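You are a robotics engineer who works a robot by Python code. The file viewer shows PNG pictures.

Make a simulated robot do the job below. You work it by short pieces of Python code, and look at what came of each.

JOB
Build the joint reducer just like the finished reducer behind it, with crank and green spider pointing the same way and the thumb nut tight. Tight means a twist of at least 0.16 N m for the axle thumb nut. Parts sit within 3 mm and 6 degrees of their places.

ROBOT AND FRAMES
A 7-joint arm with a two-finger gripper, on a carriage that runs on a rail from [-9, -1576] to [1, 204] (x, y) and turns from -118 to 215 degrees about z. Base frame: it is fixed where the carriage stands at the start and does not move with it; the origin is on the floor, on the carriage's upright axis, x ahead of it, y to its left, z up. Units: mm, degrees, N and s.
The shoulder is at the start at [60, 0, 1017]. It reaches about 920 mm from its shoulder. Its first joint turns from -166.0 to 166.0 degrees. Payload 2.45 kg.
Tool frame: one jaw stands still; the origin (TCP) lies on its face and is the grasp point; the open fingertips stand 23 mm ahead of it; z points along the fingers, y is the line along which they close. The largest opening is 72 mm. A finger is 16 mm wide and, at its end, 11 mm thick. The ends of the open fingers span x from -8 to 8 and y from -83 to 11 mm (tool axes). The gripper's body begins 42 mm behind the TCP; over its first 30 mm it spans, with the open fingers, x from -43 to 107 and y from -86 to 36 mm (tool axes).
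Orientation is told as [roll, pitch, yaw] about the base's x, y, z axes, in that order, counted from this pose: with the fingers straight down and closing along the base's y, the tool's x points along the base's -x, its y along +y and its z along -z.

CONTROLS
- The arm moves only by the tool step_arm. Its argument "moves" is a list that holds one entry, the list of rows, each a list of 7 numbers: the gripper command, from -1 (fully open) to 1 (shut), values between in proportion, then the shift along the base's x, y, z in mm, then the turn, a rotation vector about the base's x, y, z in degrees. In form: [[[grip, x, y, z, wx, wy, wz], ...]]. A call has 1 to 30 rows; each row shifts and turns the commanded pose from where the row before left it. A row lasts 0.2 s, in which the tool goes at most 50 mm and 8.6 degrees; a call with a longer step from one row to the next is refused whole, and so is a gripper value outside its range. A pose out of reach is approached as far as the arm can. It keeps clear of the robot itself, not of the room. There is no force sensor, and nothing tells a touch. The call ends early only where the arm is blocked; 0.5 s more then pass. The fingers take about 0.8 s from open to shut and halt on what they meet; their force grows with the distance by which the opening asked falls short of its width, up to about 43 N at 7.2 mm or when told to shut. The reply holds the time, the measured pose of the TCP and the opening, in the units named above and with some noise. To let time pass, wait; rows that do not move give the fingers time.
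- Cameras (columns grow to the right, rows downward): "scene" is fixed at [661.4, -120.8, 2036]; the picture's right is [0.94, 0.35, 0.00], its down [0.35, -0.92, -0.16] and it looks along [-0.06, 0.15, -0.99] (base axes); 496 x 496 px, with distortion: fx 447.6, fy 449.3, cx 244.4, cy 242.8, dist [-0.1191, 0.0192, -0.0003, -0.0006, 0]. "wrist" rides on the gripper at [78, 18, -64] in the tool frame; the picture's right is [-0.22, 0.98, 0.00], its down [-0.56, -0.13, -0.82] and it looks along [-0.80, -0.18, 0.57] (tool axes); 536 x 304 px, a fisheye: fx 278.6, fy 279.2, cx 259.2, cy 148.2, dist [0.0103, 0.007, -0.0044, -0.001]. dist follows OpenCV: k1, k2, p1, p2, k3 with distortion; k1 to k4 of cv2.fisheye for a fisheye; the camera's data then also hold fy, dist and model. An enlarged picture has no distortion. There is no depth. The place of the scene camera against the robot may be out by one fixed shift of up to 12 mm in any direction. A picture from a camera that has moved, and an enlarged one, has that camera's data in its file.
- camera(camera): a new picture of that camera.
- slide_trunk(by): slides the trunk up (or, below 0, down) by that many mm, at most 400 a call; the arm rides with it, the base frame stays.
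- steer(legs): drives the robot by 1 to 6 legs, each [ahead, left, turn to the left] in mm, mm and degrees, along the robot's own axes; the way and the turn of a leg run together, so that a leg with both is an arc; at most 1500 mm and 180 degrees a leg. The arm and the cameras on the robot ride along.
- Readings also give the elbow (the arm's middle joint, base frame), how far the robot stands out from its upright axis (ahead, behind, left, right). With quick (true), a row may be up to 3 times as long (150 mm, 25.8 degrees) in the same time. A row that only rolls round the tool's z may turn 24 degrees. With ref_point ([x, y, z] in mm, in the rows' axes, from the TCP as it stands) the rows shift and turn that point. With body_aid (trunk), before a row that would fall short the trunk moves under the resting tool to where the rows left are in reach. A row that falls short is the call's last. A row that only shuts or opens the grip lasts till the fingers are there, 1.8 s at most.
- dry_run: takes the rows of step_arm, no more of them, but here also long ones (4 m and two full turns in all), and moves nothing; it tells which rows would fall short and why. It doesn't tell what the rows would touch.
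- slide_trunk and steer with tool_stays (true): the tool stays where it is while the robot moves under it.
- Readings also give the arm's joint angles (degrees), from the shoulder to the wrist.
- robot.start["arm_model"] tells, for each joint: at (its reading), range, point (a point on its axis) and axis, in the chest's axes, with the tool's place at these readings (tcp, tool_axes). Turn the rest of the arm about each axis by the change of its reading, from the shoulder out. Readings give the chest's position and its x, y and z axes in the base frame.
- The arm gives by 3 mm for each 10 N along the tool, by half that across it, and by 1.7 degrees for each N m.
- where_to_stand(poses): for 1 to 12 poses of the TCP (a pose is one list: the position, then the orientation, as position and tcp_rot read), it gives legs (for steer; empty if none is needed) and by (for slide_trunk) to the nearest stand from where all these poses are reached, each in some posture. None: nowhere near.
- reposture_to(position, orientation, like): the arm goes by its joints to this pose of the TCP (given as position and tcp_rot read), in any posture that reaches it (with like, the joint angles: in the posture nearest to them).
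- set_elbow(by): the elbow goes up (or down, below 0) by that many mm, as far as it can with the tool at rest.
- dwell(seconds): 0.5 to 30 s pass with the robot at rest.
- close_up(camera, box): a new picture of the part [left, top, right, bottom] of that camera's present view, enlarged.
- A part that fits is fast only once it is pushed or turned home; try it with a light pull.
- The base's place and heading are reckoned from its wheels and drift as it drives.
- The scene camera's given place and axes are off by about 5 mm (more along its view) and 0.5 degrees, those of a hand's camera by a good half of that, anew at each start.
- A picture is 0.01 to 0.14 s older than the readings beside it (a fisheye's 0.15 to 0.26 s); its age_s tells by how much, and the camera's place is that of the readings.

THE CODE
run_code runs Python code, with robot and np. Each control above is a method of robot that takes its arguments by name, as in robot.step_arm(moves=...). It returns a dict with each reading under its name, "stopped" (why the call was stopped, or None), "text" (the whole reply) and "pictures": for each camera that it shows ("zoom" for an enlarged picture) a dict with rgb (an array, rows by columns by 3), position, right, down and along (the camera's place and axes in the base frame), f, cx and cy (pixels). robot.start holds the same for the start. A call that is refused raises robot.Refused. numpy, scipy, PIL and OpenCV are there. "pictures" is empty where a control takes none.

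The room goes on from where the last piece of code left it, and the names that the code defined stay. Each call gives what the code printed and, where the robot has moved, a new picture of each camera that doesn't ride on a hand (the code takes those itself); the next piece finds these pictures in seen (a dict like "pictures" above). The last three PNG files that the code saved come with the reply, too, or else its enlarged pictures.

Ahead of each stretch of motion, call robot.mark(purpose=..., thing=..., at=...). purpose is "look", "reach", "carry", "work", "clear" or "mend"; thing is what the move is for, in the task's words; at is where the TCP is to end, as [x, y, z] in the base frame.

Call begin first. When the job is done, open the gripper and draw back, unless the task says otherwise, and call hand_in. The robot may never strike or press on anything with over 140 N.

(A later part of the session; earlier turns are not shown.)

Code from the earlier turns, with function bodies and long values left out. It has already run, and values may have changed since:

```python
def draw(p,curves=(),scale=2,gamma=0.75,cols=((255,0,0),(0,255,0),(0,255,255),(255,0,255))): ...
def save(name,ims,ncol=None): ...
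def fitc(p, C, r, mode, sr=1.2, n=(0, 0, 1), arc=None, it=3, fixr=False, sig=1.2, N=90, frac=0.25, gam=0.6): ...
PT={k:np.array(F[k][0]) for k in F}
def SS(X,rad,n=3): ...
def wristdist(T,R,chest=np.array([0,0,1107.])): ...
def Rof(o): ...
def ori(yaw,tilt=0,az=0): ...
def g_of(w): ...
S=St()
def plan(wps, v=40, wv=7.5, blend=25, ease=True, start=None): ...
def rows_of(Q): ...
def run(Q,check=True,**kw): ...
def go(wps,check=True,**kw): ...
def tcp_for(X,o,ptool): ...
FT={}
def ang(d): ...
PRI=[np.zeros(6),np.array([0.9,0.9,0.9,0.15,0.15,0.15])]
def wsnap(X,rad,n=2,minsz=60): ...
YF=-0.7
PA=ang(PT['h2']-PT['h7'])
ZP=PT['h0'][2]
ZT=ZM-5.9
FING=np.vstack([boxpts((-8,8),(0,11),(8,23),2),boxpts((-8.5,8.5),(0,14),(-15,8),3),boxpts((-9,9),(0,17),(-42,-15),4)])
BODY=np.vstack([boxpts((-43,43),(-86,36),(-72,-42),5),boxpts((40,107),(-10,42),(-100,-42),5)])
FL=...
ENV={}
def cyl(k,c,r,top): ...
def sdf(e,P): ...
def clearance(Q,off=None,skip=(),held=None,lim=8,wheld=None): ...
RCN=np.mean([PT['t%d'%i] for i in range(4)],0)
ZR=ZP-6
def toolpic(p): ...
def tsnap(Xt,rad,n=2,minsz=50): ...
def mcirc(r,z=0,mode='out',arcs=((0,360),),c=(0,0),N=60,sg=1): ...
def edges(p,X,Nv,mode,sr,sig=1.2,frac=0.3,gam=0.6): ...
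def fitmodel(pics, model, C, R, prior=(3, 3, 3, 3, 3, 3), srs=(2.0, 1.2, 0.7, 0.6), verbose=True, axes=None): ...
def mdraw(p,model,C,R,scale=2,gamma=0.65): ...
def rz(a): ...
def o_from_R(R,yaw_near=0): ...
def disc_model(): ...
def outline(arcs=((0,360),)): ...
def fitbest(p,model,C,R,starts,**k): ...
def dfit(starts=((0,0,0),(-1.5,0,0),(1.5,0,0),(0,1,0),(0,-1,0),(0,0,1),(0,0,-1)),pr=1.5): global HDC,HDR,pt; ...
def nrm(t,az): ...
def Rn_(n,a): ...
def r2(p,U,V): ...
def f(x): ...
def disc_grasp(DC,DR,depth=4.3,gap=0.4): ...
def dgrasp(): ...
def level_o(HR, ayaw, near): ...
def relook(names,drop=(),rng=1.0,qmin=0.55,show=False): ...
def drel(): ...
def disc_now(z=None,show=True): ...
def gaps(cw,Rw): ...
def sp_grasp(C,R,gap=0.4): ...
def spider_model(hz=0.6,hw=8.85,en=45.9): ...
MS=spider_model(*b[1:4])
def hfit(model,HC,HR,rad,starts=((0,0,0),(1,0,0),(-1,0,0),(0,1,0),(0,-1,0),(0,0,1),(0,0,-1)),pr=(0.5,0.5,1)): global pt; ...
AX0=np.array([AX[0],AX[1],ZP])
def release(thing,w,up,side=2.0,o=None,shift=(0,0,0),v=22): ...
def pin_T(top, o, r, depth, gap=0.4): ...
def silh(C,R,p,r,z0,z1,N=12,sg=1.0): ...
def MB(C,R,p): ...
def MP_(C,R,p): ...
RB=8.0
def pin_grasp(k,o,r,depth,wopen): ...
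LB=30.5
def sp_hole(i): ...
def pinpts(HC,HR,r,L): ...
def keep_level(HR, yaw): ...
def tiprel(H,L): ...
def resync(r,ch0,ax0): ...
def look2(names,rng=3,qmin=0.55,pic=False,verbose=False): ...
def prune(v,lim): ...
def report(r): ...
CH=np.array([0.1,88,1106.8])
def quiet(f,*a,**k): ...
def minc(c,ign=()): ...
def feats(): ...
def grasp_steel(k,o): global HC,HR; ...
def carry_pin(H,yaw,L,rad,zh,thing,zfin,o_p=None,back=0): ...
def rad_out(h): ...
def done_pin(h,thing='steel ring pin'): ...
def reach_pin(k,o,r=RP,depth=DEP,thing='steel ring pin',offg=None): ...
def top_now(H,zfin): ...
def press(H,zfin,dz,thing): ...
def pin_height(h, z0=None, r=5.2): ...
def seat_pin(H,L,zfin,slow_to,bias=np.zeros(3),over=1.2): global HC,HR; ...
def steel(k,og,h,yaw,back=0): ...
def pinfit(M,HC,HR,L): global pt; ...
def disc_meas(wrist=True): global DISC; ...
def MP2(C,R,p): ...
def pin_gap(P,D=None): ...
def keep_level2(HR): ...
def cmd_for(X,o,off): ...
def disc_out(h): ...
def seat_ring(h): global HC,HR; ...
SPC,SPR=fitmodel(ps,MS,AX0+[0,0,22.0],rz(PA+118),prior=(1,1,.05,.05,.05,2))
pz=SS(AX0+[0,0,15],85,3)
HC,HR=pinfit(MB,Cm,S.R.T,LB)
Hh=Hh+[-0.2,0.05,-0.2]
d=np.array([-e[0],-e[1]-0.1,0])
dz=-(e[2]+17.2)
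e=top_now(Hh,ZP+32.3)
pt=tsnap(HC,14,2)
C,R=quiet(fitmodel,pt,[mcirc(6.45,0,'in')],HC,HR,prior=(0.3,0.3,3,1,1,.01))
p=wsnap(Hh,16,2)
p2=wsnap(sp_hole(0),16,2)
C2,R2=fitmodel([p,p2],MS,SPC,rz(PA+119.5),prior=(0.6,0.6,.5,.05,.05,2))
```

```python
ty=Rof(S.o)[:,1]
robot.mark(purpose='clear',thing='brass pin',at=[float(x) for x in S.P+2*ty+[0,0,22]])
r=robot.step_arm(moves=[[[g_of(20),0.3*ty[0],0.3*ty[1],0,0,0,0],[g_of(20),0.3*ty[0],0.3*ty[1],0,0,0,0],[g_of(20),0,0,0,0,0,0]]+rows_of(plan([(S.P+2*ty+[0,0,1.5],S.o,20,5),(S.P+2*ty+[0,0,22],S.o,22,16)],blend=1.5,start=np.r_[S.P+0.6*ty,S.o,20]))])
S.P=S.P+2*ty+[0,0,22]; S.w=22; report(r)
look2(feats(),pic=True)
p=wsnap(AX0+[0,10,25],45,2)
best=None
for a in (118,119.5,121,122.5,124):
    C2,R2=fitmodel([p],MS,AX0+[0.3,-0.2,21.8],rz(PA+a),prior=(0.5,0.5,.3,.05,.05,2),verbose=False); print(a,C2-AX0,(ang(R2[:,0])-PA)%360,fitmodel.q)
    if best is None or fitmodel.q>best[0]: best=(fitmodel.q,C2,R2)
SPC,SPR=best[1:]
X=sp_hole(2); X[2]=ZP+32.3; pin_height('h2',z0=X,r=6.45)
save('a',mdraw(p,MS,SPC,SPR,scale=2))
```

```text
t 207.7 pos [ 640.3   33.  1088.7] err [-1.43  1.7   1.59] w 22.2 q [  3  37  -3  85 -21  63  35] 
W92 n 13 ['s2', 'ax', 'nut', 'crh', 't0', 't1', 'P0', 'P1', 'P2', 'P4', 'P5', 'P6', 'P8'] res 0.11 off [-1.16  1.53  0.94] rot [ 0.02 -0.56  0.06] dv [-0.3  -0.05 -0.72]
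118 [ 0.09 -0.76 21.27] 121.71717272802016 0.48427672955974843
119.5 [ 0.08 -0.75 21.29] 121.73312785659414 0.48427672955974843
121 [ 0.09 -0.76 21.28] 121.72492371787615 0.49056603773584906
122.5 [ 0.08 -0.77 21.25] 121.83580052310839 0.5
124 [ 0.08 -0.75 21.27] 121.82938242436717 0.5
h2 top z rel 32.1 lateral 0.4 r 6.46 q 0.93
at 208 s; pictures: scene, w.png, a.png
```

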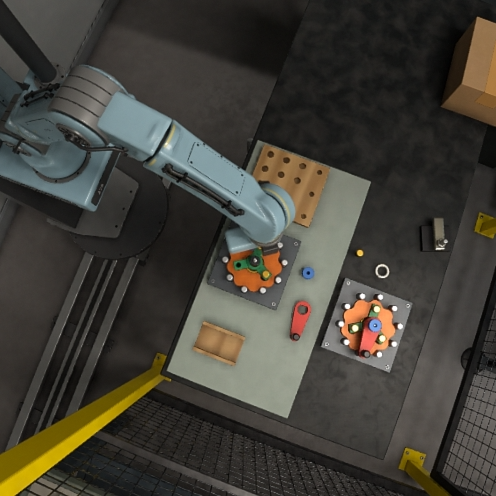

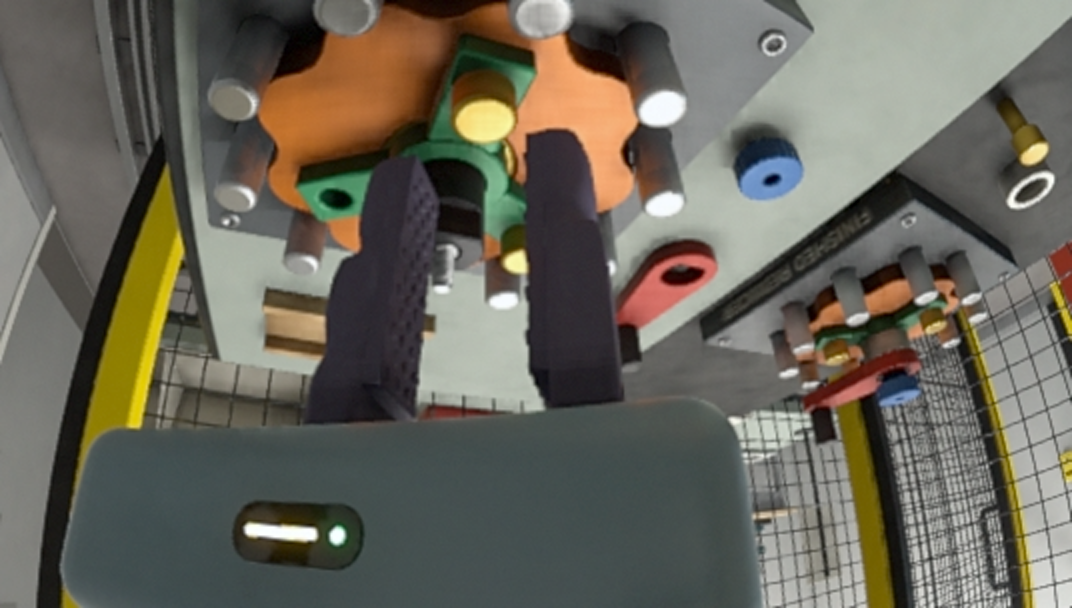

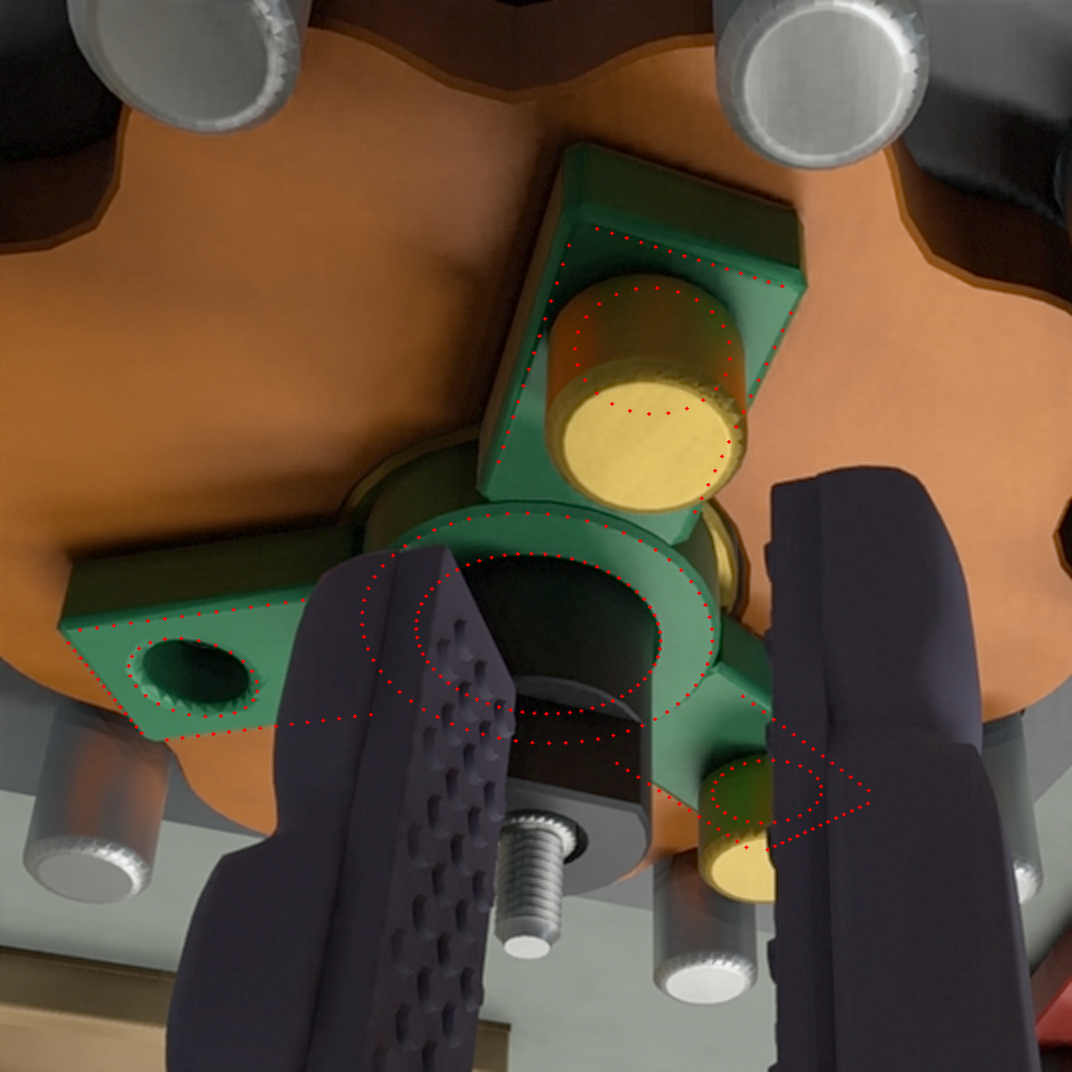

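```python
cyl('B2',sp_hole(2),8,ZP+32.3)
for tl in (18,20,22,24,26):
    o=ori(0,tl,0); T=pin_T(PT['b2'],o,RB,9)
    print(tl,round(wristdist(T,Rof(o),CH)),round(wristdist(T+[0,0,17],Rof(o),CH)),round(wristdist(T+[-25,0,70],Rof(o),CH)),end=' ')
    clearance(np.array([np.r_[T+[0,0,17],o,26],np.r_[T,o,26]]),off=np.zeros(3),lim=20,skip=('b2',))
print(ENV['rack'],ENV['plate'],ENV['refplate'],ENV['mat'],ENV['table'])
print(BODY.min(0),BODY.max(0),FL.min(0),FL.max(0),FING.min(0),FING.max(0))
```

```text
18 734 736 723 clearance {}
20 727 729 716 clearance {}
22 720 722 709 clearance {}
24 713 716 702 clearance {}
26 706 709 695 clearance {('body', 'rack'): 16.7}
('b', array([643.5, 190.5]), array([78.5, 77.5]), np.float64(1014.5589512156733)) ('b', array([634.41, -10.4 ]), array([82., 82.]), np.float64(1018.9542078503989)) ('b', array([919.08, -52.25]), array([82., 82.]), np.float64(1014.9542078503989)) ('b', array([672.5, -16. ]), array([152.5, 284. ]), np.float64(1000.2542078503989)) ('b', array([827.5, 435. ]), array([322.5, 765. ]), np.float64(994.3542078503989))
[ -43.  -86. -100.] [107.  42. -42.] [ -65.  -65. -185.] [ 65.  65. -72.] [ -9.   0. -42.] [ 9. 17. 23.]
at 208 s; pictures: none, as the robot has not moved
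```

```python
og=ori(0,21,0)
ok=reach_pin('b2',og,r=RB,depth=9,thing='brass pin'); print(ok)
if ok or S.P[0]>800:
    pics=disc_meas(wrist=False)
    ps=SS(AX0+[0,0,22],55,4)
    SPC,SPR=fitmodel(ps,MS,AX0+[0,-0.3,21.5],rz(PA+121.5),prior=(1,1,.05,.05,.05,2)); print(SPC-AX0,(ang(SPR[:,0])-PA)%360)
    pz=SS(AX0+[0,0,15],85,3)
    save('s',[mdraw(pz,MS,SPC,SPR,scale=2)])
    print([sp_hole(i)-AX0 for i in range(3)])
    for i in range(10):
        X=np.r_[PT['h%d'%i][:2],ZP+28.0]; C,rr,e_,q=fitc(pz,X,5.2,'in',sr=1.2,sig=1.0)
        if q>0.6: PT['P%d'%i]=C
```

```text
reach b2 0 0 11 {('fing', 'shaft'): 6.8}
 t 210.1 pos [ 840.5  103.8 1057.2] err [-0.99  0.28  0.36] w 26.4 q [  2  67  10  30 -30  73 -16] 
W93 n 3 ['t0', 'wh', 'b2'] res 0.10 off [-2.59 -0.32  0.52] rot [ 0.54  0.08 -0.07] dv [-1.48 -0.53  0.32]
True
disc [ 0.76 -3.83 12.02] dir 119.12 q 0.46
pin gaps [0.62, 0.6, 0.77, 0.86, 0.92, 0.96, 1.05, 0.63, 0.5, 0.53]
fit x [ 0.05  0.45 -0.    0.01 -0.    0.06] med 0.150 q 0.49 sd [0.02 0.02 0.05 0.05 0.05 0.07]
[ 0.19 -0.71 21.5 ] 121.55647851654726
[array([-31.1 , -19.65,  21.5 ]), array([ 32.24, -18.34,  21.5 ]), array([-0.57, 35.86, 21.49])]
at 210 s; pictures: scene, w.png, s.png
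```

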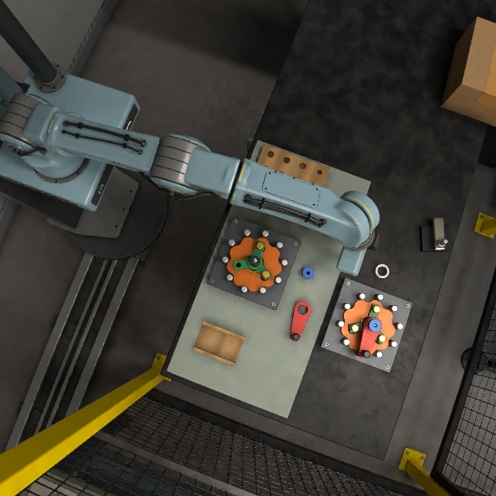

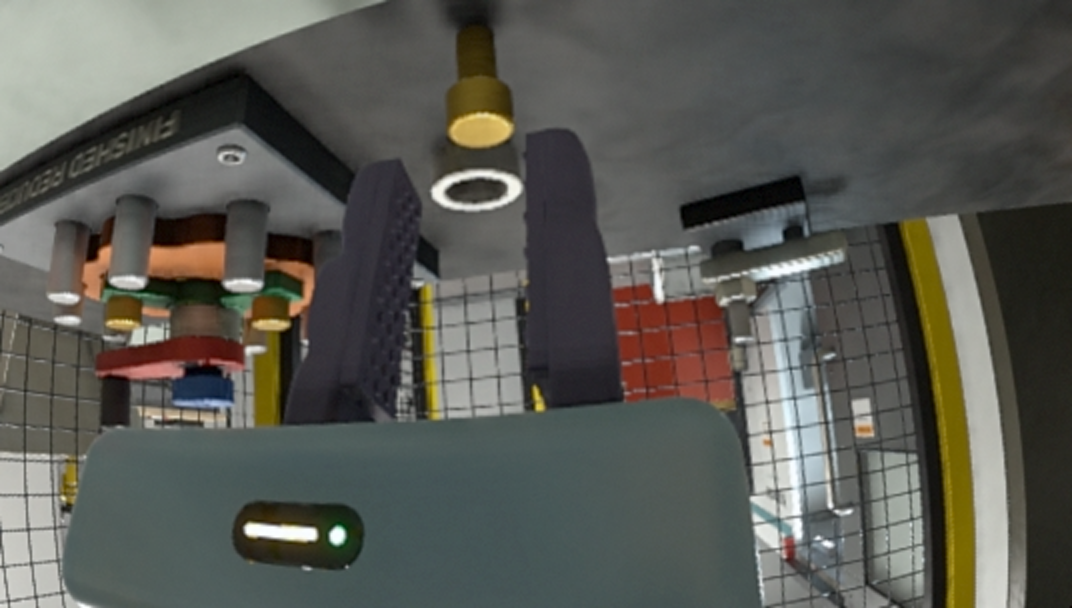

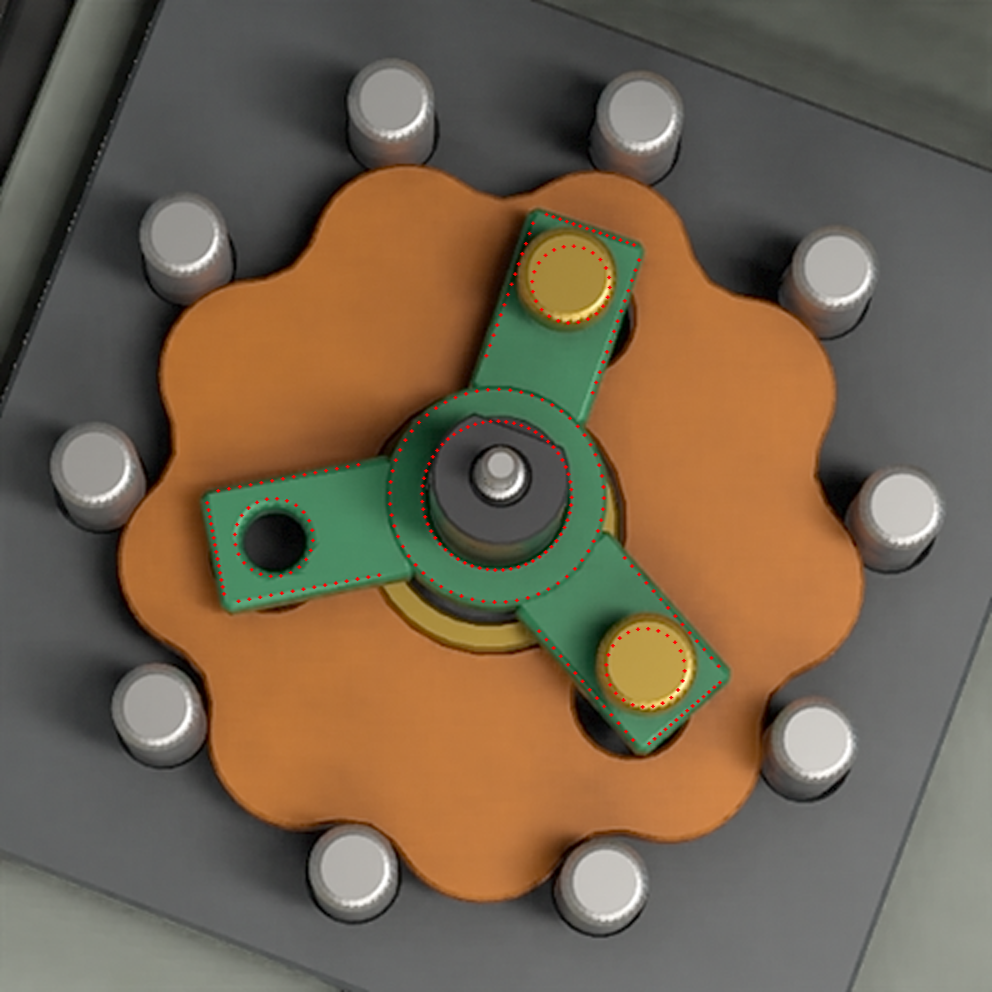

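```python
Xr=np.array([RCN[0],RCN[1],ZR+40]); p=wsnap(Xr,60,3); p3=wsnap(PT['wh']-[0,0,6],26,3)
save('a',[draw(p,scale=2)]); save('b',[draw(p3,scale=2)])
HC,HR=pin_grasp('b2',og,RB,8.6,25); ENV.pop('b2'); look2(feats()); Cm=S.R.T@(PT['b2']-S.T); Cm[1]=-0.5-S.last['width']/2; print(HC,Cm)
HC,HR=pinfit(MB,(Cm+HC)/2 if S.nf<3 else Cm,S.R.T,LB); save('c',mdraw(pt,MB,HC,HR,scale=1))
Hh=sp_hole(0)
for yaw in (10,20,30,40,50):
    o_=keep_level(HR,yaw); Tf=tcp_for([Hh[0],Hh[1],ZP+32.1],o_,HC)
    print(yaw,end=' '); clearance(np.array([np.r_[Tf+[0,0,30],o_,21],np.r_[Tf,o_,21]]),off=np.zeros(3),lim=10)
```

```text
t 211.3 pos [ 842.4  101.7 1040.8] err [-1.17 -0.14  0.58] w 21.7 q [  2  68  10  30 -30  71 -16] 
 t 212.1 pos [ 842.5  101.6 1040.8] err [-1.07 -0.24  0.58] w 14.4 q [  2  68  10  30 -30  71 -16] 
W94 n 2 ['t0', 'wh'] res 0.03 off [-2.76  0.68 -0.7 ] rot [ 0.4  -0.08 -0.15] dv [-0.18  1.12 -1.41]
[-2.12 -7.7  17.57] [-2.68 -7.7  16.51]
in hand [-1.71 -8.14 15.89] d [ 0.7  -0.44 -1.16] tilt [-0.04  0.13] q 0.64
10 clearance {('fing', 'arm11'): -0.1, ('fing', 'Ph6'): 0.6, ('fing', 'hub'): 9.2, ('fing', 'arm10'): 2.1, ('fing', 'disc'): 9.6}
20 clearance {('fing', 'arm11'): -0.1, ('fing', 'Ph6'): 2.8, ('fing', 'arm10'): 2.3, ('fing', 'disc'): 9.6}
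30 clearance {('fing', 'arm11'): -0.1, ('fing', 'Ph6'): 6.4, ('fing', 'arm10'): 2.9, ('fing', 'disc'): 9.6}
40 clearance {('fing', 'arm11'): -0.1, ('fing', 'arm10'): 3.2, ('fing', 'disc'): 9.6, ('fing', 'Ph5'): 7.4}
50 clearance {('fing', 'arm11'): -0.1, ('fing', 'Ph5'): 5.0, ('fing', 'hub'): 10.0, ('fing', 'arm10'): 3.8, ('fing', 'disc'): 9.6}
at 212 s; pictures: scene, a.png, b.png, c.png
```

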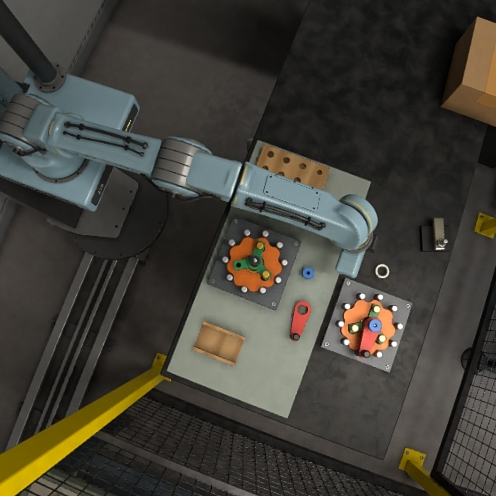

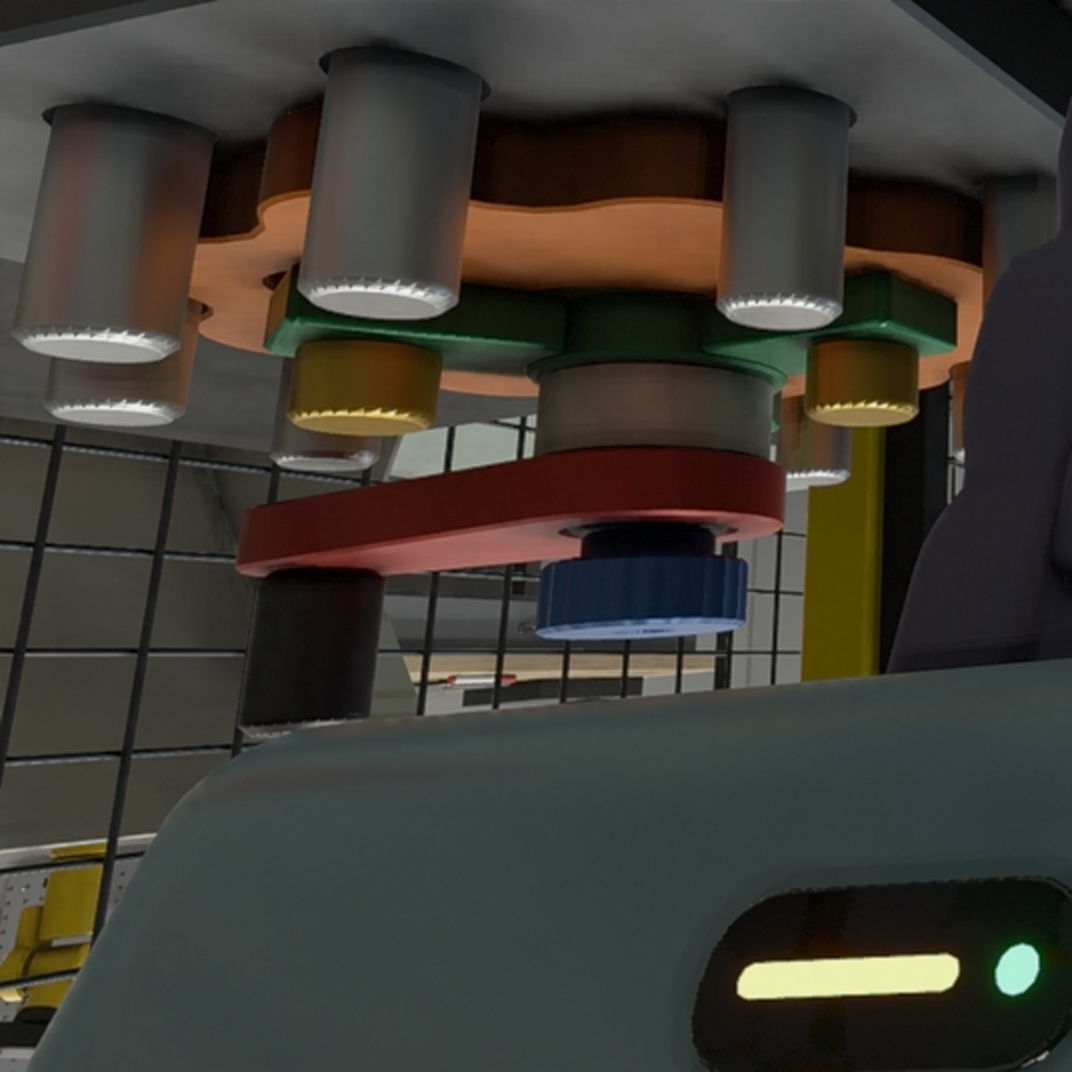

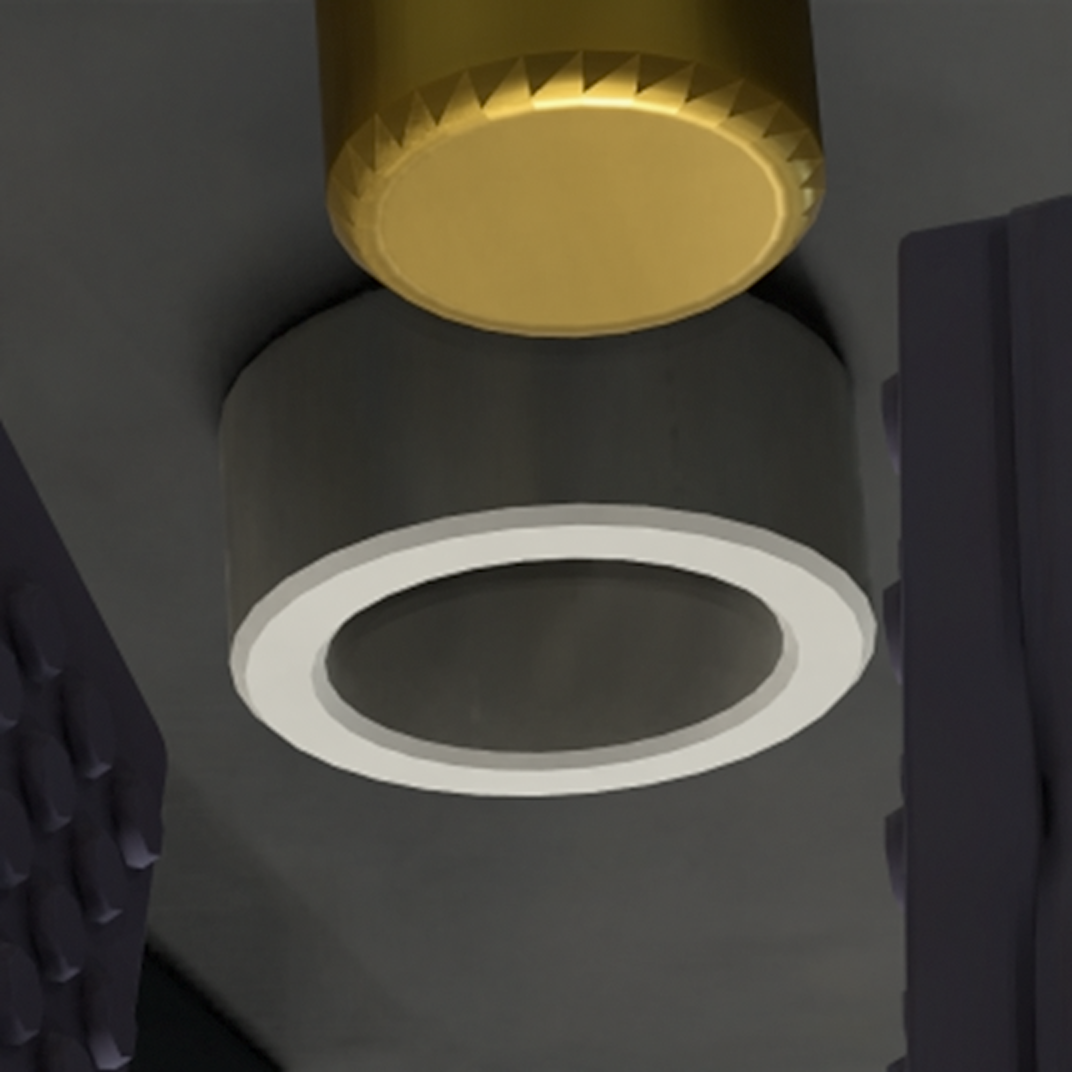

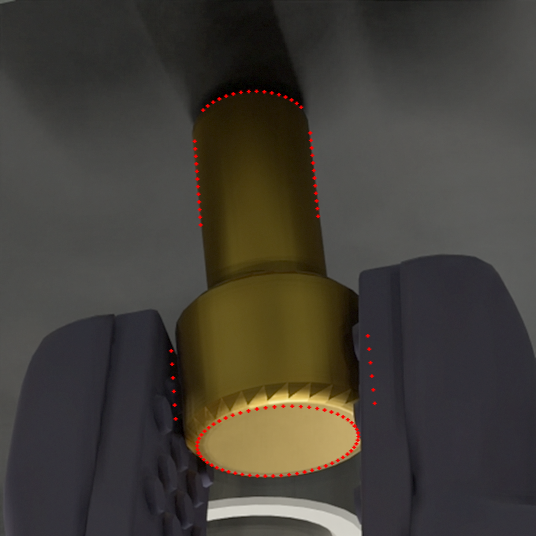

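```python
C,R=fitbest(pt,MB,HC,HR,[(0,0,0),(0.8,0,0),(-0.8,0,0)],prior=(1,0.5,1,2,2,0.01)); print(C,np.degrees((HR.T@R)[:2,2]),C-R[:,2]*LB,HC-HR[:,2]*LB)
ok=carry_pin(Hh,38,LB,4.9,ZP+27.0,'brass pin',ZP+34,back=30); print(ok)
if ok:
    look2(feats(),pic=True); e=tiprel(Hh,LB)
    p=wsnap(Hh+[0,0,8],26,2); im=mdraw(p,MS,SPC,SPR,scale=2); save('a',im)
    HC2,HR2=pinfit(MB,HC,HR,LB); save('b',mdraw(pt,MB,HC2,HR2,scale=1))
```

```text
fit x [-0.06  0.07  0.04 -0.13  0.01 -0.  ] med 0.026 q 0.71 sd [0.29 0.09 0.15 0.18 0.24 0.01]
[-1.11 -7.55 15.28] [-0.91  1.2 ] [ 9.39 -8.47 43.9 ] [ 9.25 -8.42 44.35]
carry 45 0 13 {('fing', 'axle'): 7.6, ('held', 'shaft'): 6.7, ('held', 'arm10'): 4.9, ('held', 'arm11'): 4.9}
 t 214.8 pos [ 593.4  -24.1 1091.1] err [-0.09  4.07  1.53] w 14.4 q [ 44  35  38 100 -17  45 -60] 
True
W95 n 14 ['s3', 'ax', 'crh', 'knob', 'r7', 'r8', 'q1', 'P2', 'P3', 'P4', 'P6', 'P7', 'P8', 'P9'] res 0.21 off [-1.09  1.9   2.02] rot [0.39 0.47 0.03] dv [-2.41  0.04  1.23]
tip rel hole [-0.85  2.21  6.42]
in hand [-1.85 -7.85 16.25] d [-0.15  0.28  0.37] tilt [0.01 0.17] q 0.56
at 215 s; pictures: scene, w.png, a.png, b.png
```

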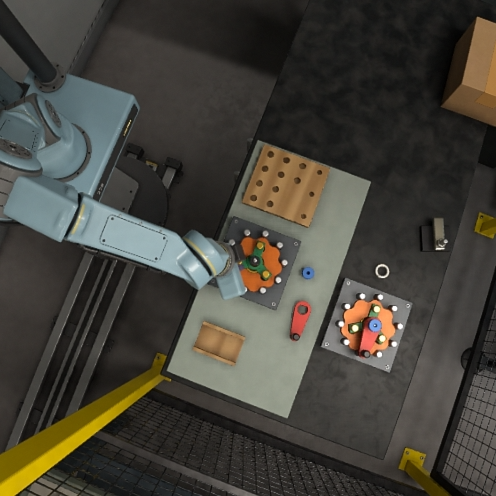

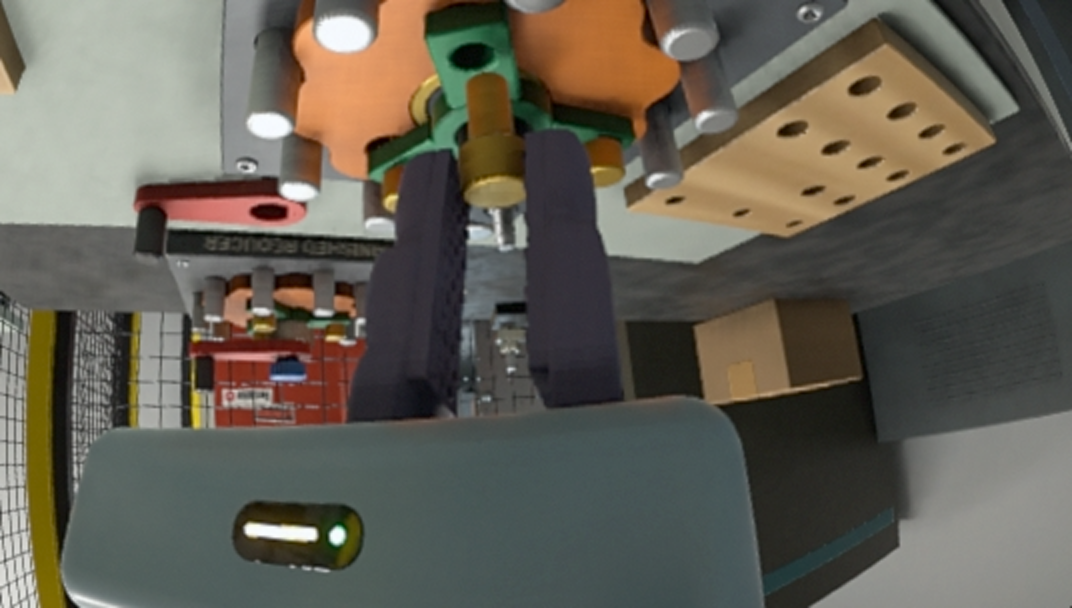

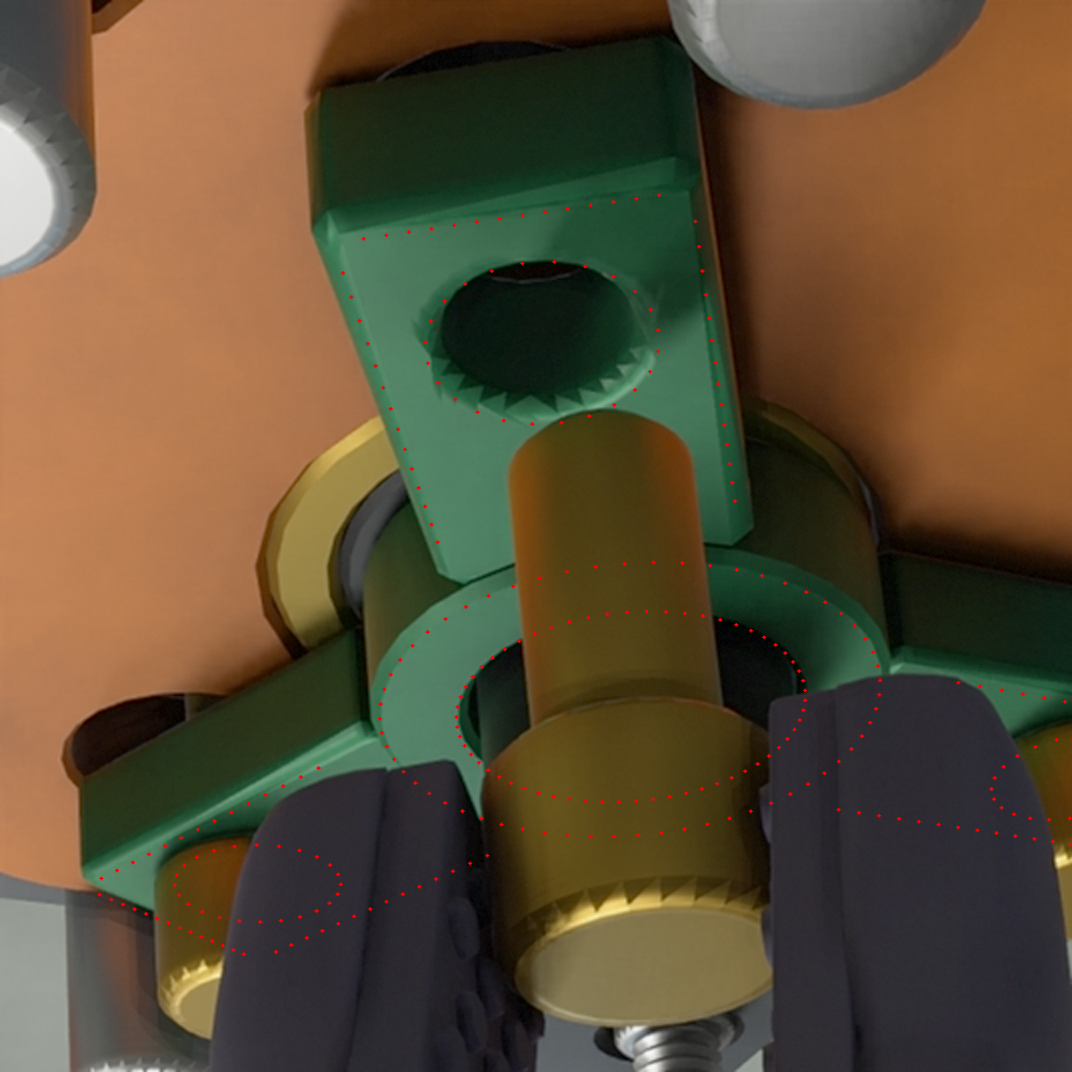

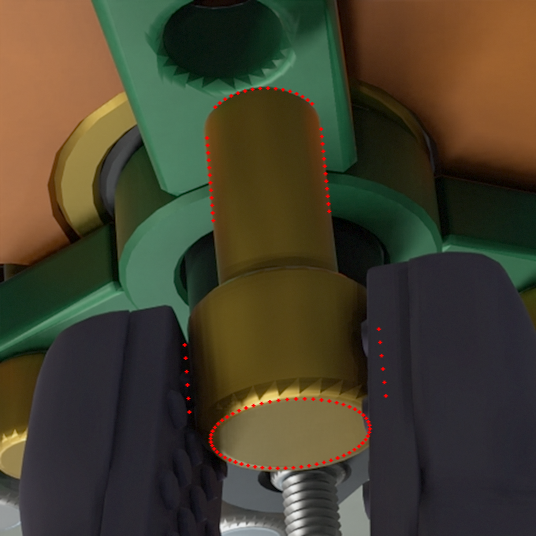

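```python
HC,HR=HC2,HR2; e=tiprel(Hh,LB)
go([(S.P+[-e[0],-e[1],-(e[2]-3.2)],S.o,0,1.8)]); look2(feats()); e=tiprel(Hh,LB)
if np.hypot(e[0],e[1])<1.3 and e[2]>0.5:
    d=np.array([-e[0],-e[1],0]); dz=-(e[2]+17.8); sh=np.array([-0.25,0.45,0])
    go([(S.P+d+[0,0,-1.2],S.o,0,1.5),(S.P+d+[0,0,-7],S.o,0,3),(S.P+d+sh+[0,0,dz],S.o,0,3.5)],blend=[0.5,1])
    look2(feats(),pic=True); e=top_now(Hh,ZP+32.1)
    pt=tsnap(HC,14,2); C,R=quiet(fitmodel,pt,[mcirc(6.45,0,'in')],HC,HR,prior=(0.3,0.3,3,1,1,.01)); print('slip',C-HC)
```

```text
tip rel hole [-0.77  2.53  6.14]
 t 215.7 pos [ 594.5  -31.2 1088.5] err [ 0.24 -0.5   1.86] w 14.4 q [ 45  35  38 100 -17  45 -60] 
W96 n 11 ['s3', 'crh', 'knob', 'r8', 'P0', 'P2', 'P3', 'P4', 'P6', 'P7', 'P8'] res 0.28 off [-2.18  1.74  0.37] rot [ 0.44  0.43 -0.05] dv [-3.84  2.87  0.31]
tip rel hole [-1.07 -0.13  1.56]
 t 217.6 pos [ 595.6  -27.5 1069.8] err [0.53 2.62 2.52] w 14.4 q [ 44  37  37 101 -17  41 -59] 
W97 n 9 ['s3', 'crh', 'P2', 'P3', 'P4', 'P5', 'P6', 'P7', 'P8'] res 0.28 off [-1.57  0.55  0.62] rot [ 0.32 -0.09  0.05] dv [-1.02  1.11 -0.74]
top rel [ 0.68 -0.92  2.45]
slip [-0.17  0.45 -0.12]
at 218 s; pictures: scene, w.png
```

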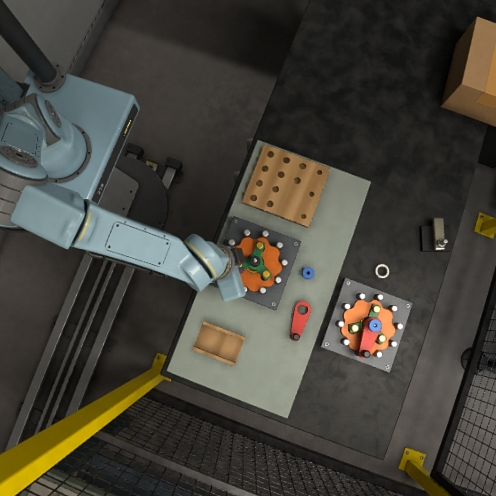

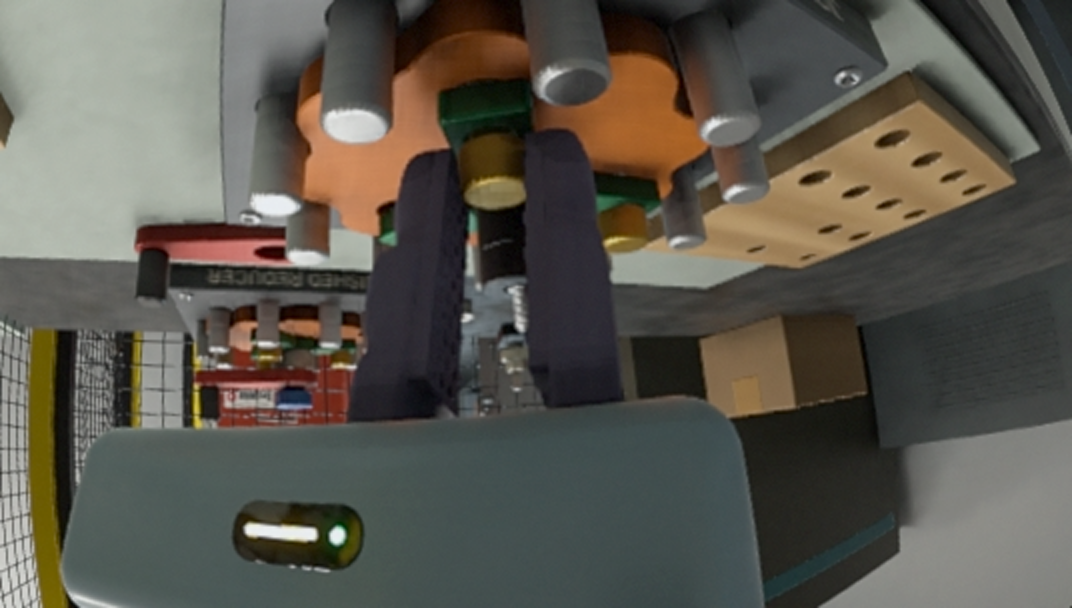

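```python
ty=Rof(S.o)[:,1]; tcw=np.array([-0.5,0.87,0])
go([(S.P+1.9*tcw+[0,0,-0.4],S.o,0,1.0)])
robot.mark(purpose='clear',thing='brass pin',at=[float(x) for x in S.P+2*ty+[0,0,22]])
r=robot.step_arm(moves=[[[g_of(20),0.3*ty[0],0.3*ty[1],0,0,0,0],[g_of(20),0.3*ty[0],0.3*ty[1],0,0,0,0],[g_of(20),0,0,0,0,0,0]]+rows_of(plan([(S.P+1.6*ty+[0,0,1.5],S.o,20,5),(S.P+1.6*ty+[0,0,22],S.o,22,16)],blend=1.5,start=np.r_[S.P+0.6*ty,S.o,20]))])
S.P=S.P+1.6*ty+[0,0,22]; S.w=22; report(r)
look2(feats(),pic=True)
p=wsnap(AX0+[-20,-10,22],40,2)
best=None
for a in (118,119.5,121,122.5,124):
    C2,R2=fitmodel([p],MS,AX0+[0.3,-0.2,21.5],rz(PA+a),prior=(0.5,0.5,.3,.05,.05,2),verbose=False); print(a,C2-AX0,(ang(R2[:,0])-PA)%360,fitmodel.q)
    if best is None or fitmodel.q>best[0]: best=(fitmodel.q,C2,R2)
SPC,SPR=best[1:]
X=sp_hole(0); X[2]=ZP+32.1; pin_height('h5',z0=X,r=6.45)
save('a',mdraw(p,MS,SPC,SPR,scale=2)); cyl('B3',sp_hole(0),8,ZP+32.3)
```

```text
t 218.3 pos [ 593.5  -26.2 1068.5] err [-0.62  2.27  1.62] w 14.4 q [ 44  36  37 102 -17  41 -59] 
 t 220.2 pos [ 593.   -25.  1091.1] err [-0.14  2.21  2.21] w 22.6 q [ 44  34  38 100 -17  44 -60] 
W98 n 14 ['s3', 'ax', 'crh', 'knob', 'r8', 'q2', 'wh', 'P0', 'P2', 'P3', 'P4', 'P6', 'P7', 'P8'] res 0.19 off [-1.71  1.63  0.48] rot [ 0.25 -0.06 -0.01] dv [-1.03  1.07 -0.68]
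118 [ 0.73  0.41 20.99] 121.20957690487671 0.42138364779874216
119.5 [ 0.8   0.43 20.94] 121.18807566493109 0.42452830188679247
121 [ 0.69  0.38 21.01] 121.40374910788745 0.4559748427672956
122.5 [ 0.64  0.37 21.05] 121.39324005813796 0.46226415094339623
124 [ 1.02  0.5  20.77] 121.55105733947153 0.3836477987421384
h5 top z rel 31.8 lateral 0.1 r 6.43 q 0.88
at 220 s; pictures: scene, w.png, a.png
```

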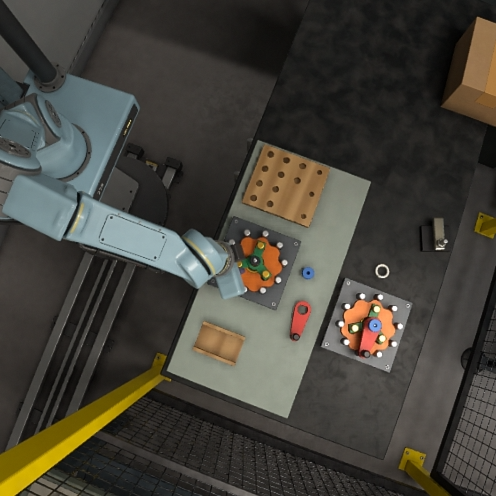

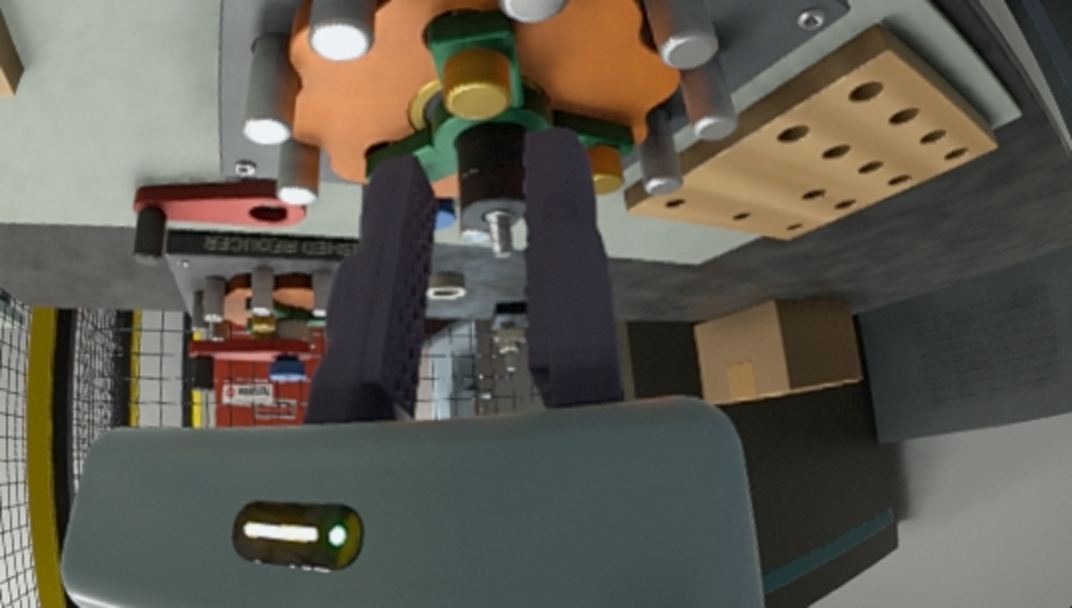

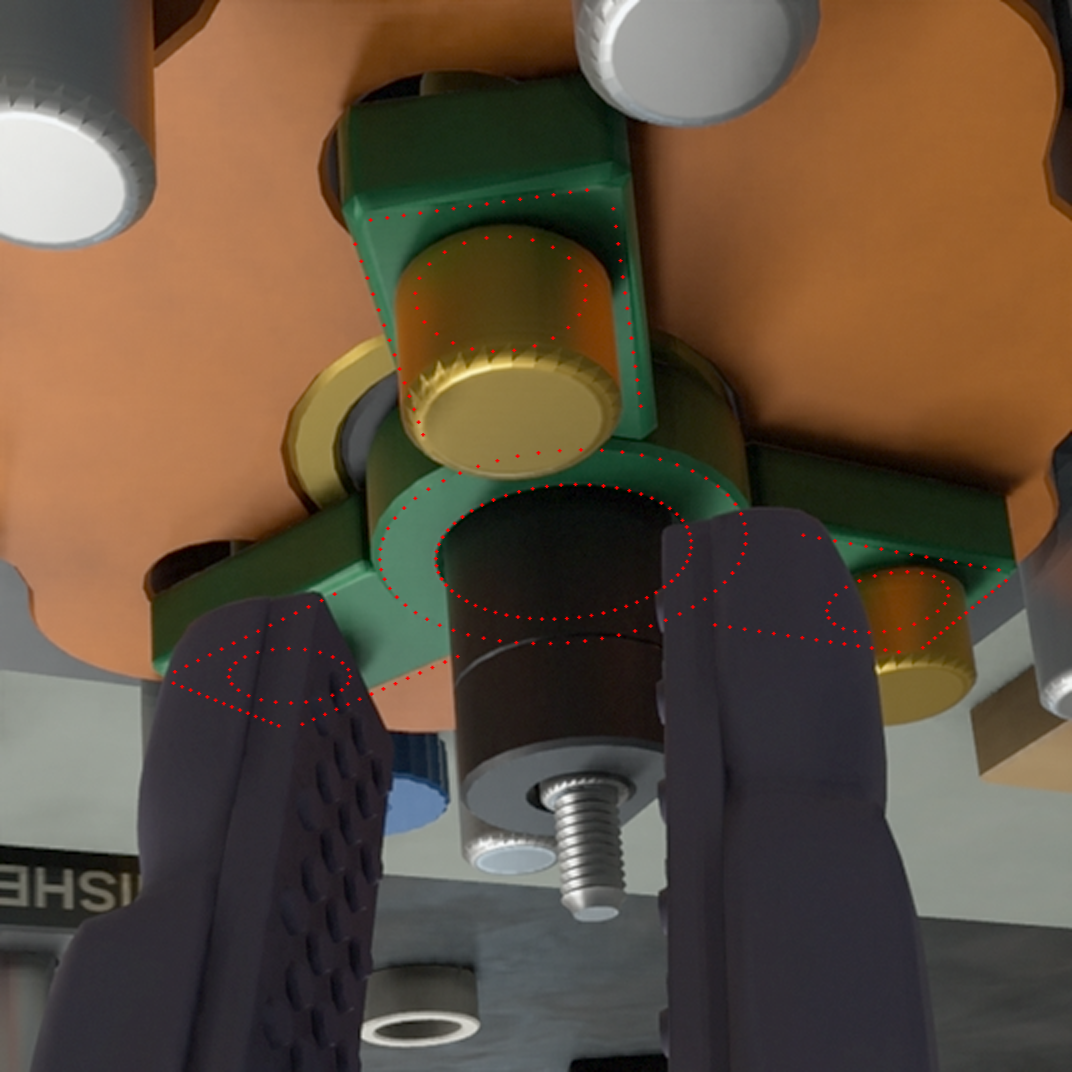

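```python
am=robot.start['arm_model']; print(am)
print(PT['wh'],ZT,FT['wh'])
def wh_T(top,o,zc=3.2,gap=0.6,f0=0.0,rad=16.1):
    # the fingertips' lowest corner lies on the ring's diameter, zc over its bottom
    R=Rof(o); xs=8*np.sign(-R[2,0]); fw=R[:,2]*[1,1,0]; fw/=np.linalg.norm(fw)
    return tcp_for(np.array(top)+[0,0,-14.3+zc]+fw*f0,o,[xs,YF-rad-gap,23])
for az in (5,0,-5,-10,-15):
    for tl in (42,45,48):
        o=ori(az-180,tl,az); T=wh_T(PT['wh'],o)
        print(az,tl,round(wristdist(T,Rof(o),CH)),round(wristdist(T+[0,0,20],Rof(o),CH)),end=' ')
        clearance(np.array([np.r_[T+[0,0,20],o,44],np.r_[T,o,44]]),off=np.zeros(3),lim=20,skip=('wh',))
```

```text
{'at': [-38.38, -8.58, -1.24, 82.73, -50.03, 134.25, -12.74], 'range': [[-164.0, 164.0], [-84.0, 118.0], [-147.0, 147.0], [2.0, 147.0], [-164.0, 164.0], [-164.0, 164.0], [-172.0, 172.0]], 'point': [[60.0, 0.0, -168.4], [60.0, 0.0, 0.0], [45.8, -11.3, 120.4], [42.7, -14.8, 407.0], [114.0, 39.0, 472.2], [283.1, 166.9, 532.4], [283.1, 166.9, 462.4]], 'axis': [[0.0, 0.0, -1.0], [-0.6208, 0.7839, 0.0], [-0.117, -0.0927, 0.9888], [-0.6039, 0.7971, 0.0032], [0.7673, 0.5802, 0.2732], [0.1912, 0.8447, -0.4999], [0.0, 0.0003, -1.0]], 'slides': [False, False, False, False, False, False, False], 'tcp': [283.1, 166.9, 350.8], 'tool_axes': [[-1.0, 0.0002, 0.0], [0.0002, 1.0, 0.0003], [0.0, 0.0003, -1.0]]}
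[ 914.54   74.18 1008.17] 994.1837638787633 (11.8, 'out', 1)
5 42 728 730 clearance {('fing', 'table'): 2.7, ('fing', 'refplate'): 12.4, ('body', 'refpins'): 9.1, ('body', 'refplate'): 7.0}
5 45 720 721 clearance {('fing', 'table'): 2.7, ('fing', 'refplate'): 11.8, ('body', 'refplate'): 3.3, ('body', 'refpins'): 9.2}
5 48 712 713 clearance {('fing', 'table'): 2.7, ('fing', 'refplate'): 10.8, ('body', 'refplate'): -0.4, ('body', 'refpins'): 9.6, ('body', 'mat'): 18.7}
0 42 726 727 clearance {('fing', 'table'): 2.7, ('fing', 'refplate'): 13.7, ('body', 'refplate'): 7.0, ('body', 'refpins'): 13.6}
0 45 717 719 clearance {('fing', 'table'): 2.7, ('fing', 'refplate'): 13.6, ('body', 'refplate'): 3.3, ('body', 'refpins'): 13.9}
0 48 709 710 clearance {('fing', 'table'): 2.7, ('fing', 'refplate'): 12.7, ('body', 'refplate'): -0.4, ('body', 'refpins'): 14.4}
-5 42 724 726 clearance {('fing', 'table'): 2.7, ('fing', 'refplate'): 14.0, ('body', 'refplate'): 7.0, ('body', 'refpins'): 17.9}
-5 45 716 717 clearance {('fing', 'table'): 2.7, ('fing', 'refplate'): 14.1, ('body', 'refplate'): 3.3, ('body', 'refpins'): 18.5}
-5 48 708 709 clearance {('fing', 'table'): 2.7, ('fing', 'refplate'): 14.2, ('body', 'refplate'): -0.4, ('body', 'mat'): 19.6, ('body', 'refpins'): 19.1}
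-10 42 724 726 clearance {('fing', 'table'): 2.7, ('fing', 'refplate'): 14.4, ('body', 'refplate'): 8.0}
-10 45 716 717 clearance {('fing', 'table'): 2.7, ('fing', 'refplate'): 14.6, ('body', 'refplate'): 5.5}
-10 48 708 709 clearance {('fing', 'table'): 2.7, ('fing', 'refplate'): 14.7, ('body', 'refplate'): 4.9, ('body', 'mat'): 17.2}
-15 42 725 727 clearance {('fing', 'table'): 2.7, ('fing', 'refplate'): 14.6, ('body', 'refplate'): 13.4}
-15 45 717 718 clearance {('fing', 'table'): 2.7, ('fing', 'refplate'): 14.7, ('body', 'refplate'): 12.4, ('body', 'mat'): 19.5}
-15 48 709 710 clearance {('fing', 'table'): 2.7, ('fing', 'refplate'): 14.9, ('body', 'refplate'): 11.3, ('body', 'mat'): 15.7}
at 220 s; pictures: none, as the robot has not moved
```

```python
def dry(Q,**kw):
    rows=rows_of(Q)
    if len(rows)>30:
        idx=np.unique(np.r_[np.round(np.linspace(0,len(Q)-1,31)).astype(int)]); rows=rows_of(Q[idx])
    return robot.dry_run(moves=[rows],**kw)['text']
for az in (0,-4,-8,-12):
    o=ori(az-180,43,az); T=wh_T(PT['wh'],o); ty=Rof(o)[:,1]
    Th=T+[0,0,21]+3.5*ty
    w=[(S.P+[-4,4,30],S.o+[-8,-3,-3],26,20),(np.array([700,50,1140.]),np.array([-75,14,2.]),34,30),(np.array([870,T[1],1080.]),o*[0.93,0.88,1],44,30),(Th,o,44,12),(T,o,44,6)]
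    Q=plan(w,blend=[20,60,30,3],wv=8.2)
    print(az,len(Q),end=' '); clearance(Q[2:-3],off=np.zeros(3),lim=25,skip=('wh',)); print(dry(Q))
```

```text
0 35 clearance {('fing', 'axle'): 22.3, ('fing', 'refplate'): 13.2, ('fing', 'refpins'): 20.5, ('fing', 'table'): 16.5, ('body', 'refpins'): 19.0, ('body', 'refplate'): 19.6}
every row is in reach
-4 36 clearance {('fing', 'axle'): 22.3, ('fing', 'refplate'): 13.7, ('fing', 'refpins'): 20.6, ('fing', 'table'): 16.3, ('body', 'refplate'): 19.3, ('body', 'refpins'): 23.0}
every row is in reach
-8 36 clearance {('fing', 'axle'): 22.3, ('fing', 'refplate'): 13.9, ('fing', 'refpins'): 20.9, ('fing', 'table'): 16.4, ('body', 'refplate'): 19.5}
every row is in reach
-12 36 clearance {('fing', 'axle'): 22.3, ('fing', 'refpins'): 21.4, ('fing', 'refplate'): 13.8, ('fing', 'table'): 16.6, ('body', 'refplate'): 20.3}
every row is in reach
at 220 s; pictures: scene
```

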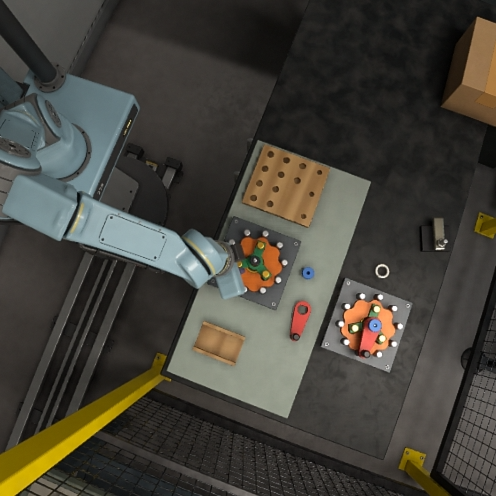

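```python
az=-6; og=ori(az-180,43,az); T=wh_T(PT['wh'],og); ty=Rof(og)[:,1]
Th=T+[0,0,22]+3.5*ty-np.array([-1.5,0.5,0.3])
w=[(S.P+[-4,4,30],S.o+[-8,-3,-3],26,20),(np.array([700,50,1140.]),np.array([-75,14,2.]),34,30),(np.array([872,T[1],1084.]),og*[0.94,0.88,1],44,30),(Th,og,44,12)]
Q=plan(w,blend=[20,60,30],wv=8.2); clearance(Q,off=np.zeros(3),lim=20); print(len(Q),dry(Q))
robot.mark(purpose='reach',thing='white spacer',at=[float(x) for x in T])
r=run(Q); print(r['elbow'] if r else None)
look2(feats(),pic=True)
```

```text
clearance {('fing', 'B3'): 16.8, ('fing', 'refplate'): 13.5, ('fing', 'wh'): 11.4, ('fing', 'refpins'): 19.8}
33 every row is in reach
 t 224.2 pos [ 718.5   48.8 1134.7] err [1.34 0.42 2.31] w 35.4 q [  3  40  -3  71 -10  60  60] 
 t 227.8 pos [ 905.2   56.7 1044.3] err [1.12 2.78 3.25] w 43.5 q [ -5  73 -30  30  21  44 163] 
[457.7, 105.8, 1194.4]
W99 n 1 ['wh'] res 0.01 off [-0.15  0.59  1.39] rot [-0.17  0.28 -0.3 ] dv [-1.02 -2.81 -0.52]
at 228 s; pictures: scene, w.png
```

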